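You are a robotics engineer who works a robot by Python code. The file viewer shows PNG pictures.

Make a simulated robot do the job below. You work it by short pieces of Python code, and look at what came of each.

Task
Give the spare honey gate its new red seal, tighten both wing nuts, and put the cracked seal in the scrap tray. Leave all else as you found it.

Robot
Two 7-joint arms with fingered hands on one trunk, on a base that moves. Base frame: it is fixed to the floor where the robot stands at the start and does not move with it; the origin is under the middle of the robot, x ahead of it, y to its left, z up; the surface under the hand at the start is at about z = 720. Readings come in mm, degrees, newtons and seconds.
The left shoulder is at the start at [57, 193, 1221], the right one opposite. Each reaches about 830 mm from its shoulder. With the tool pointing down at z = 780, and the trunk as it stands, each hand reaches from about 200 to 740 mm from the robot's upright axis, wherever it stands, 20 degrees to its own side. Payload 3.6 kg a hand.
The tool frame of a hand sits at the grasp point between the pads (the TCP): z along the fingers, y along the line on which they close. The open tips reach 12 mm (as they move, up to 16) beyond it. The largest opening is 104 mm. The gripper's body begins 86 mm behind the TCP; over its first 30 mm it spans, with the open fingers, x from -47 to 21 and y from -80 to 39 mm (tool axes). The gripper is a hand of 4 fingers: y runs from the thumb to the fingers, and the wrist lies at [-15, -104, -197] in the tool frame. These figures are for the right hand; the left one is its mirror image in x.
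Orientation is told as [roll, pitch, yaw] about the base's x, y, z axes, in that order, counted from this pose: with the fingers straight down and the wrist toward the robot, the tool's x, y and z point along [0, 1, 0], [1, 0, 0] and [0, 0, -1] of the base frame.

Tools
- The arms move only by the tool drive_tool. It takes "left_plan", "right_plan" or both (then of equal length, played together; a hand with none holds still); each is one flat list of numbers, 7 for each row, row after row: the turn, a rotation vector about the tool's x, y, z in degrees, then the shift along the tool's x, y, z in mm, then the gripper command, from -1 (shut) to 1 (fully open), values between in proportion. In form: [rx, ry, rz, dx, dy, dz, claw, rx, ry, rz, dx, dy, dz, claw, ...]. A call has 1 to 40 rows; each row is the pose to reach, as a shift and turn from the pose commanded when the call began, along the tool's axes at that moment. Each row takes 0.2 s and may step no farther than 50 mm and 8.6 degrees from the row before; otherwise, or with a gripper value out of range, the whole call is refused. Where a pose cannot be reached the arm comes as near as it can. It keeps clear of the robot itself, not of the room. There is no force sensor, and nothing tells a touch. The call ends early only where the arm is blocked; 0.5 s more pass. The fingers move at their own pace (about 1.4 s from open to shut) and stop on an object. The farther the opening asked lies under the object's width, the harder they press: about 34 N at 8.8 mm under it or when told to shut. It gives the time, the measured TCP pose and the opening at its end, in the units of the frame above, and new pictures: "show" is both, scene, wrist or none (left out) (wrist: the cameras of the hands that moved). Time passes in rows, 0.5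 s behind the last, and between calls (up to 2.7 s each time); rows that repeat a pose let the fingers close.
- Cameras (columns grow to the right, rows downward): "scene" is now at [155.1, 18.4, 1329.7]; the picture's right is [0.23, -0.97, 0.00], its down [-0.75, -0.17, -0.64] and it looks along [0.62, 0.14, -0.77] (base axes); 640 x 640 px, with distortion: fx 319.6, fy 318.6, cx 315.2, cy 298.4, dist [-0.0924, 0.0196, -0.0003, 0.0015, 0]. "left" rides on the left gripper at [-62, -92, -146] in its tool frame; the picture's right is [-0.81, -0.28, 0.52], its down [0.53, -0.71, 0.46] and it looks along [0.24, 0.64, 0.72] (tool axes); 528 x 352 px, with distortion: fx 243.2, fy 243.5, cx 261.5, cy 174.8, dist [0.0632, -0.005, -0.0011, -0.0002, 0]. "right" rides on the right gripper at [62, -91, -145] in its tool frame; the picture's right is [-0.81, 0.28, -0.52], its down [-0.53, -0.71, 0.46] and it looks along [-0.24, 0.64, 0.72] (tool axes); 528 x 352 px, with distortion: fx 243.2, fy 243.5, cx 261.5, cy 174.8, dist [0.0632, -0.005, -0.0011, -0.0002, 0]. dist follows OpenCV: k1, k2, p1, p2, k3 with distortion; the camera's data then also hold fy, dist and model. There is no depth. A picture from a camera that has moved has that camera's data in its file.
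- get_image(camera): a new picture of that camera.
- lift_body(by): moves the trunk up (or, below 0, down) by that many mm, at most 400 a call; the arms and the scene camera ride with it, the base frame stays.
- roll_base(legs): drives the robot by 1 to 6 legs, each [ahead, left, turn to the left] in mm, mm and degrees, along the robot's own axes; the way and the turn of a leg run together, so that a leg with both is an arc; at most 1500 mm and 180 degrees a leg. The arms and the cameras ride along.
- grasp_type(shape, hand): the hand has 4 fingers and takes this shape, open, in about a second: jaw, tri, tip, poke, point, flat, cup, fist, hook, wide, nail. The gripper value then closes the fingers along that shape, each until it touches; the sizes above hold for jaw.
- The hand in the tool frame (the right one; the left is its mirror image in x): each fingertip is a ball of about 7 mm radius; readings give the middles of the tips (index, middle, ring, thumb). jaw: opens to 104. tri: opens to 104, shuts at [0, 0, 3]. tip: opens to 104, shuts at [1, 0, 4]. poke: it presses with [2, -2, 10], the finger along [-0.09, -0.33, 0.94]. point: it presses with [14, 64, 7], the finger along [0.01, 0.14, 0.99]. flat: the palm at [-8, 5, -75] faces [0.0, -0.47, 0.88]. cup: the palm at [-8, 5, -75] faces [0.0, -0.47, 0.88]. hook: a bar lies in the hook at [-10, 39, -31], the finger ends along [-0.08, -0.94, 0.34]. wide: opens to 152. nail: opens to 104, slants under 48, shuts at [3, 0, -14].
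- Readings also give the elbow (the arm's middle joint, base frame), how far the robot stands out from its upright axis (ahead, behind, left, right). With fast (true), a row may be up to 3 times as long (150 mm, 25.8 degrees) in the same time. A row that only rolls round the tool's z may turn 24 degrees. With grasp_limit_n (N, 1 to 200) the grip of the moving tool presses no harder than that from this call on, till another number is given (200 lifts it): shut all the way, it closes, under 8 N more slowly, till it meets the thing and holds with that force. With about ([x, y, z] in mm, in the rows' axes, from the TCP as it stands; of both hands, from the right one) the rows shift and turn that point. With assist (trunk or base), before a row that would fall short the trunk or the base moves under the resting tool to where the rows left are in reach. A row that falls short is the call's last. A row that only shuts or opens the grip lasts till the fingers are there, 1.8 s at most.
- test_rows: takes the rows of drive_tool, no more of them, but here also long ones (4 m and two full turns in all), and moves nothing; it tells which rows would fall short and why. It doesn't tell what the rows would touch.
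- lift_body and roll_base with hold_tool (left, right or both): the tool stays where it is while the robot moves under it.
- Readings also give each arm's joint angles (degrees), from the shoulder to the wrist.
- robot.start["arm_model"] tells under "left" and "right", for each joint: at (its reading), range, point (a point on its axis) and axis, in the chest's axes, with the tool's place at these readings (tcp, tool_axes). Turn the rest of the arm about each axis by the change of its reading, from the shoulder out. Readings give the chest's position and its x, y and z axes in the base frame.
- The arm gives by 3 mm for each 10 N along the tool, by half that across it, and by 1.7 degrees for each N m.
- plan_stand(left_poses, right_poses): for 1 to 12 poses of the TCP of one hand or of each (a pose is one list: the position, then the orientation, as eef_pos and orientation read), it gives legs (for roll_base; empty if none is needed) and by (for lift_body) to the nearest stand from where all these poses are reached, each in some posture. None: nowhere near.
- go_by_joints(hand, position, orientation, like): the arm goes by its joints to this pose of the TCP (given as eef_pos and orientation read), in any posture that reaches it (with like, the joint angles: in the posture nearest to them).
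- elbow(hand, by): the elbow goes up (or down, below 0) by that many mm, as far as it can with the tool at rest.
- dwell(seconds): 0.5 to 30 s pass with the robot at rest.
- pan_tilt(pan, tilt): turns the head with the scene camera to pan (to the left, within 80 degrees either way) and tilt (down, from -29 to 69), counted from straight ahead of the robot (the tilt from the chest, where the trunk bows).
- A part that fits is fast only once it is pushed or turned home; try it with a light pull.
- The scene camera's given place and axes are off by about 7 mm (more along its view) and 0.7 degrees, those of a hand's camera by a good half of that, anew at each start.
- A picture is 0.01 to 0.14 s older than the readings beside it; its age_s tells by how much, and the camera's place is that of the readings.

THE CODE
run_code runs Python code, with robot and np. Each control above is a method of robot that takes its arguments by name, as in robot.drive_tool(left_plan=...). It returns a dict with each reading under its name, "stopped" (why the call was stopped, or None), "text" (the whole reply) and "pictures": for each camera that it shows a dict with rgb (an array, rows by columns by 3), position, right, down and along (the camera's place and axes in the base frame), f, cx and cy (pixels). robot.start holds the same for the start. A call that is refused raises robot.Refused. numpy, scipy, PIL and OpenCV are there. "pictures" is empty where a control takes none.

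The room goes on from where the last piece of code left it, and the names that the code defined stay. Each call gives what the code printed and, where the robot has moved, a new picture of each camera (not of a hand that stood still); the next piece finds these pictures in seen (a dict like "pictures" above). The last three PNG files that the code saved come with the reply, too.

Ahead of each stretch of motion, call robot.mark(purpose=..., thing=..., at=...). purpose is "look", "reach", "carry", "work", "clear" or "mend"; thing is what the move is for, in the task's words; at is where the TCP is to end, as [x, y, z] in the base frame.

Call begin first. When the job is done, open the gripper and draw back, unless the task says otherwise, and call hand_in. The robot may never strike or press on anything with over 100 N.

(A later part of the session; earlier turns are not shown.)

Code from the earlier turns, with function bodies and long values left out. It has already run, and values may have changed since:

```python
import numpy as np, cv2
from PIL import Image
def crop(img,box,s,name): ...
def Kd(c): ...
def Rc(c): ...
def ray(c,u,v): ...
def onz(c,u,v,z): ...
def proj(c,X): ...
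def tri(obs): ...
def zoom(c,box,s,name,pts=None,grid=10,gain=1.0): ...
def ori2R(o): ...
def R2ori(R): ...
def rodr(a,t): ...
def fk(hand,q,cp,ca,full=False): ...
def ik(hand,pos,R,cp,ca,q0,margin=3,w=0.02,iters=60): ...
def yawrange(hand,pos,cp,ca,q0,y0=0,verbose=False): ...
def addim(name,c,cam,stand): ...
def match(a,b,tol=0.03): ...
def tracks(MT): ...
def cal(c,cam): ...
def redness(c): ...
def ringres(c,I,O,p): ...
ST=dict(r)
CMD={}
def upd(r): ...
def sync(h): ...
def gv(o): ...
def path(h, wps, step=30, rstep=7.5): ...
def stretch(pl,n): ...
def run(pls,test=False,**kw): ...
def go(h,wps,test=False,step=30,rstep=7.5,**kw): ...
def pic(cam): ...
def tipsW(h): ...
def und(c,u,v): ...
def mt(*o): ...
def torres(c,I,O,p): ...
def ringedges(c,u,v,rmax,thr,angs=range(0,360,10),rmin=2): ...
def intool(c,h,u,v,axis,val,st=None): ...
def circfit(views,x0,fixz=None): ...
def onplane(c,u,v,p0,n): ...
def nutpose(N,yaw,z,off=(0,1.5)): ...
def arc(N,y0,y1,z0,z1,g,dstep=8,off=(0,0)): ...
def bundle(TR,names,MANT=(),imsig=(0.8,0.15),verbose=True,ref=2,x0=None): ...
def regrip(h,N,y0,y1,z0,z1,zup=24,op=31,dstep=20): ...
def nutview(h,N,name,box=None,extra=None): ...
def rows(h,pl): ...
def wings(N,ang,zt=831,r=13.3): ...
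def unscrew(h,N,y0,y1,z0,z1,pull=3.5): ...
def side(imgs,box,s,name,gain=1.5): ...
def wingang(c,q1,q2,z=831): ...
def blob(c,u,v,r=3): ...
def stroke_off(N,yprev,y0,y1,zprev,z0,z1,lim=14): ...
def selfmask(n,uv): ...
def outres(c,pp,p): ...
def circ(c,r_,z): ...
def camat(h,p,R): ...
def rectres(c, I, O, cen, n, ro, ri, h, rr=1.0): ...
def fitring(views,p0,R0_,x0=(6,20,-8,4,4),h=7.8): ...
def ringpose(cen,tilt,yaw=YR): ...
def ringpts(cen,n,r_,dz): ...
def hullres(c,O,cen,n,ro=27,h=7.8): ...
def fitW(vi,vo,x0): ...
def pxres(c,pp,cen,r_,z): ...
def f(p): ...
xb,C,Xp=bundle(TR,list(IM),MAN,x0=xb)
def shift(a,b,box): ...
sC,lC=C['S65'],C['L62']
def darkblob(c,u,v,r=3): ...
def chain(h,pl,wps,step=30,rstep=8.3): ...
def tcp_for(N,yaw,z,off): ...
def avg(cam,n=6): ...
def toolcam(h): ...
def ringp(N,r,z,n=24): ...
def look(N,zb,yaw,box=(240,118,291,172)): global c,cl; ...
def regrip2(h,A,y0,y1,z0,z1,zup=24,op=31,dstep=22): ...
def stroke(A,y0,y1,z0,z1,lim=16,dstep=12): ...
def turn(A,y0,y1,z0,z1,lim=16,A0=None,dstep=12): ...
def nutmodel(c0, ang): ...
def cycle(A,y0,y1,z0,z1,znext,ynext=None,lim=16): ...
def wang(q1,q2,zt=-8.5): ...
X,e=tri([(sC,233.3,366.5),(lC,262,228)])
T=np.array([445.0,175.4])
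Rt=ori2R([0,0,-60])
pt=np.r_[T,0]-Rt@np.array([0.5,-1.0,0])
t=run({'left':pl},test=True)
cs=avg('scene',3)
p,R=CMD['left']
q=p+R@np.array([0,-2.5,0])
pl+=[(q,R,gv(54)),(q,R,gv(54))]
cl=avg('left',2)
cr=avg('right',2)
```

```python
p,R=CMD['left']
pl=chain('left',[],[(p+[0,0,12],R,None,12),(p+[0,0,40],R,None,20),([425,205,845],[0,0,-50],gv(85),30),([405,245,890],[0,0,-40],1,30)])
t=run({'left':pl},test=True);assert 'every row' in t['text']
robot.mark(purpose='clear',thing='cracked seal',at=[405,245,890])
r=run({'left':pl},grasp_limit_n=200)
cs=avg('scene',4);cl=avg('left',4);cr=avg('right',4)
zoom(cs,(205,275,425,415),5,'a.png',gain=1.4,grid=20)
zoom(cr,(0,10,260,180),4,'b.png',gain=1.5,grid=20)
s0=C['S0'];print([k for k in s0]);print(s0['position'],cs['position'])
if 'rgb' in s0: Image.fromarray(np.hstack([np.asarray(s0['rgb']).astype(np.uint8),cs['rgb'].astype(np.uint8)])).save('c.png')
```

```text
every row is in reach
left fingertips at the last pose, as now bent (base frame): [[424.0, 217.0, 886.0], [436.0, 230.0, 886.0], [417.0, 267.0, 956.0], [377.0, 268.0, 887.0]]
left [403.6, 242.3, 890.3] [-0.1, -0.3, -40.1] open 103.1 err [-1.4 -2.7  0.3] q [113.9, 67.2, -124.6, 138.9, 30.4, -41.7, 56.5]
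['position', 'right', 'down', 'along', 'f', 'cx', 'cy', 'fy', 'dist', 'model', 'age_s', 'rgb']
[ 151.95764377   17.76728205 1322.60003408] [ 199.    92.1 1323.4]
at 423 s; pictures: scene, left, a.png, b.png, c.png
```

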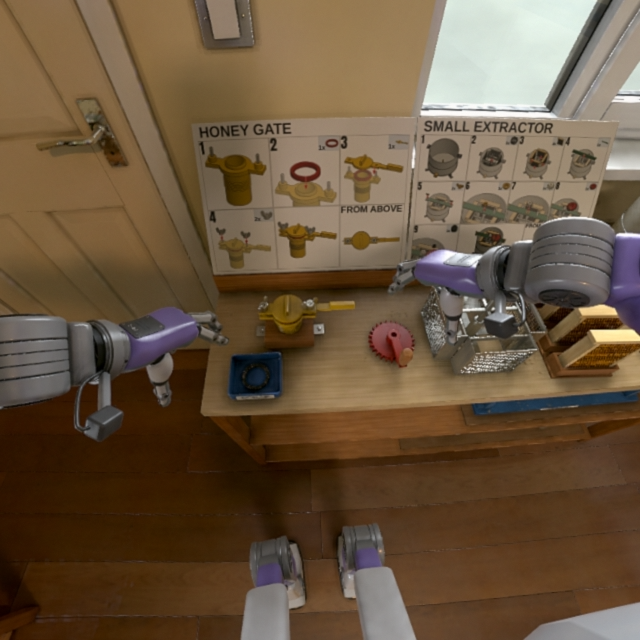

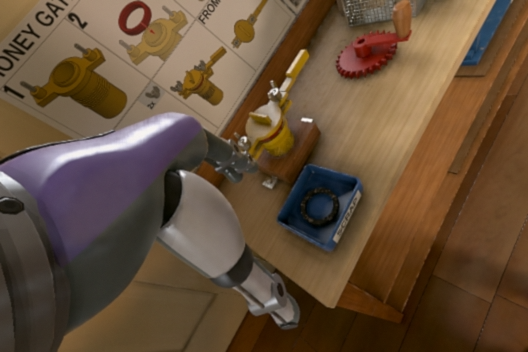

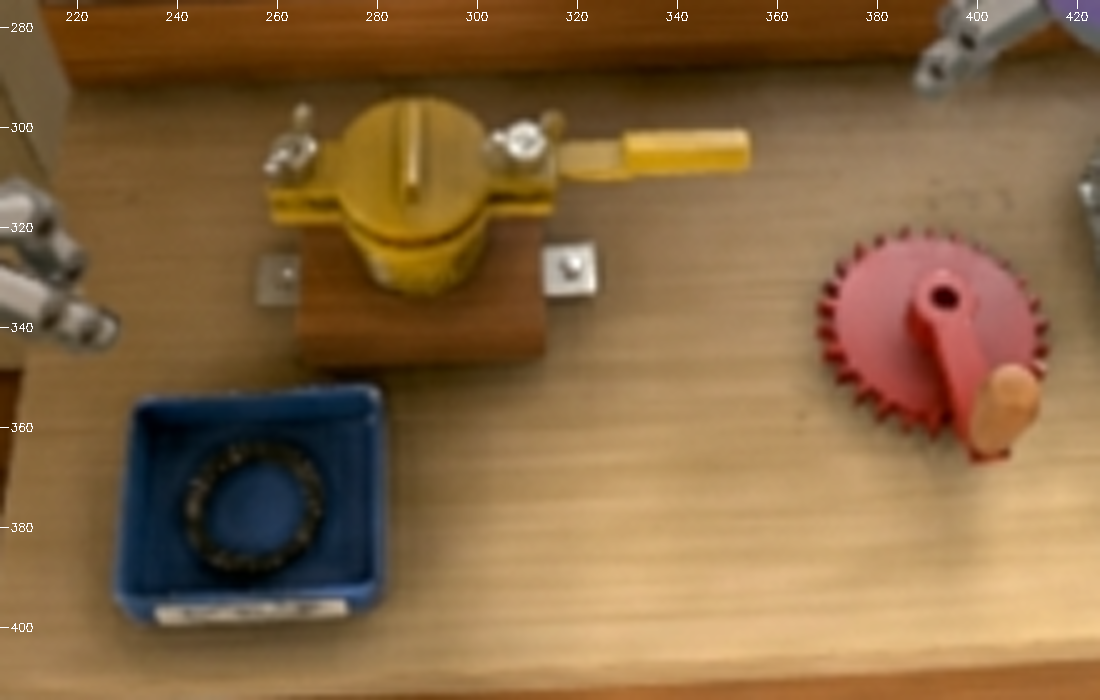

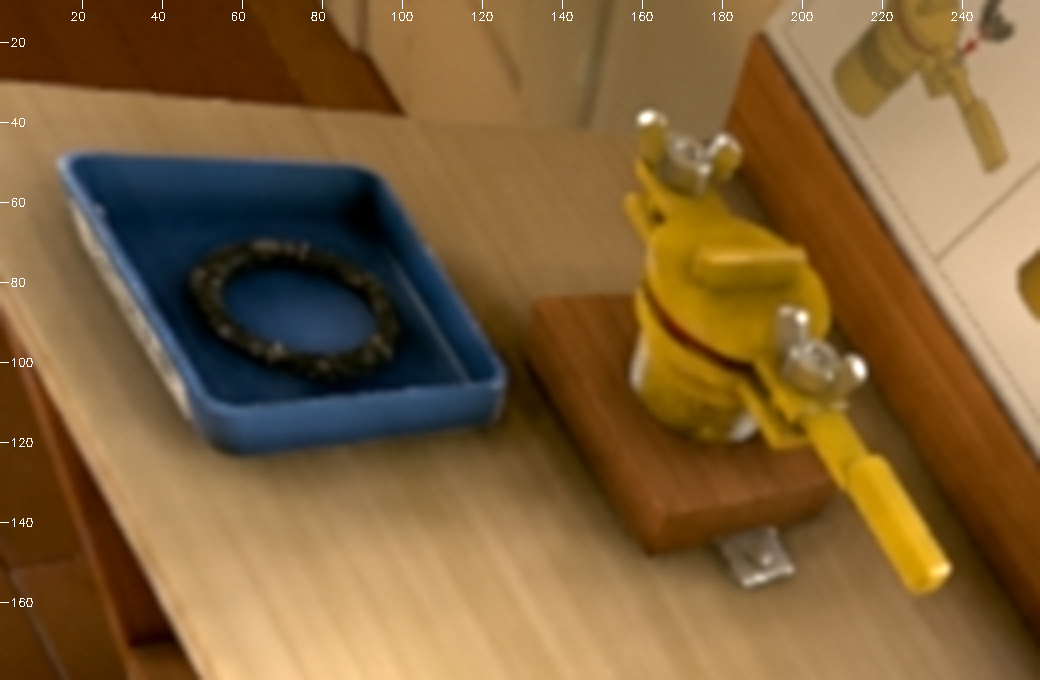

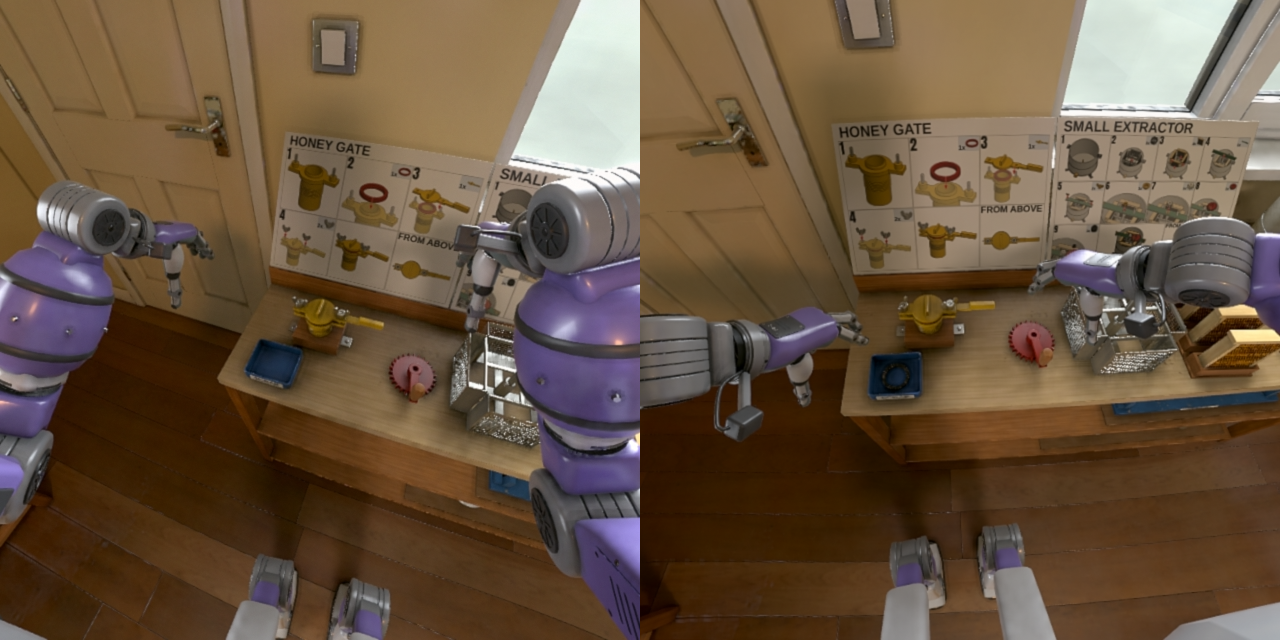

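Request:
hand_in()

```text
Handed in.
```

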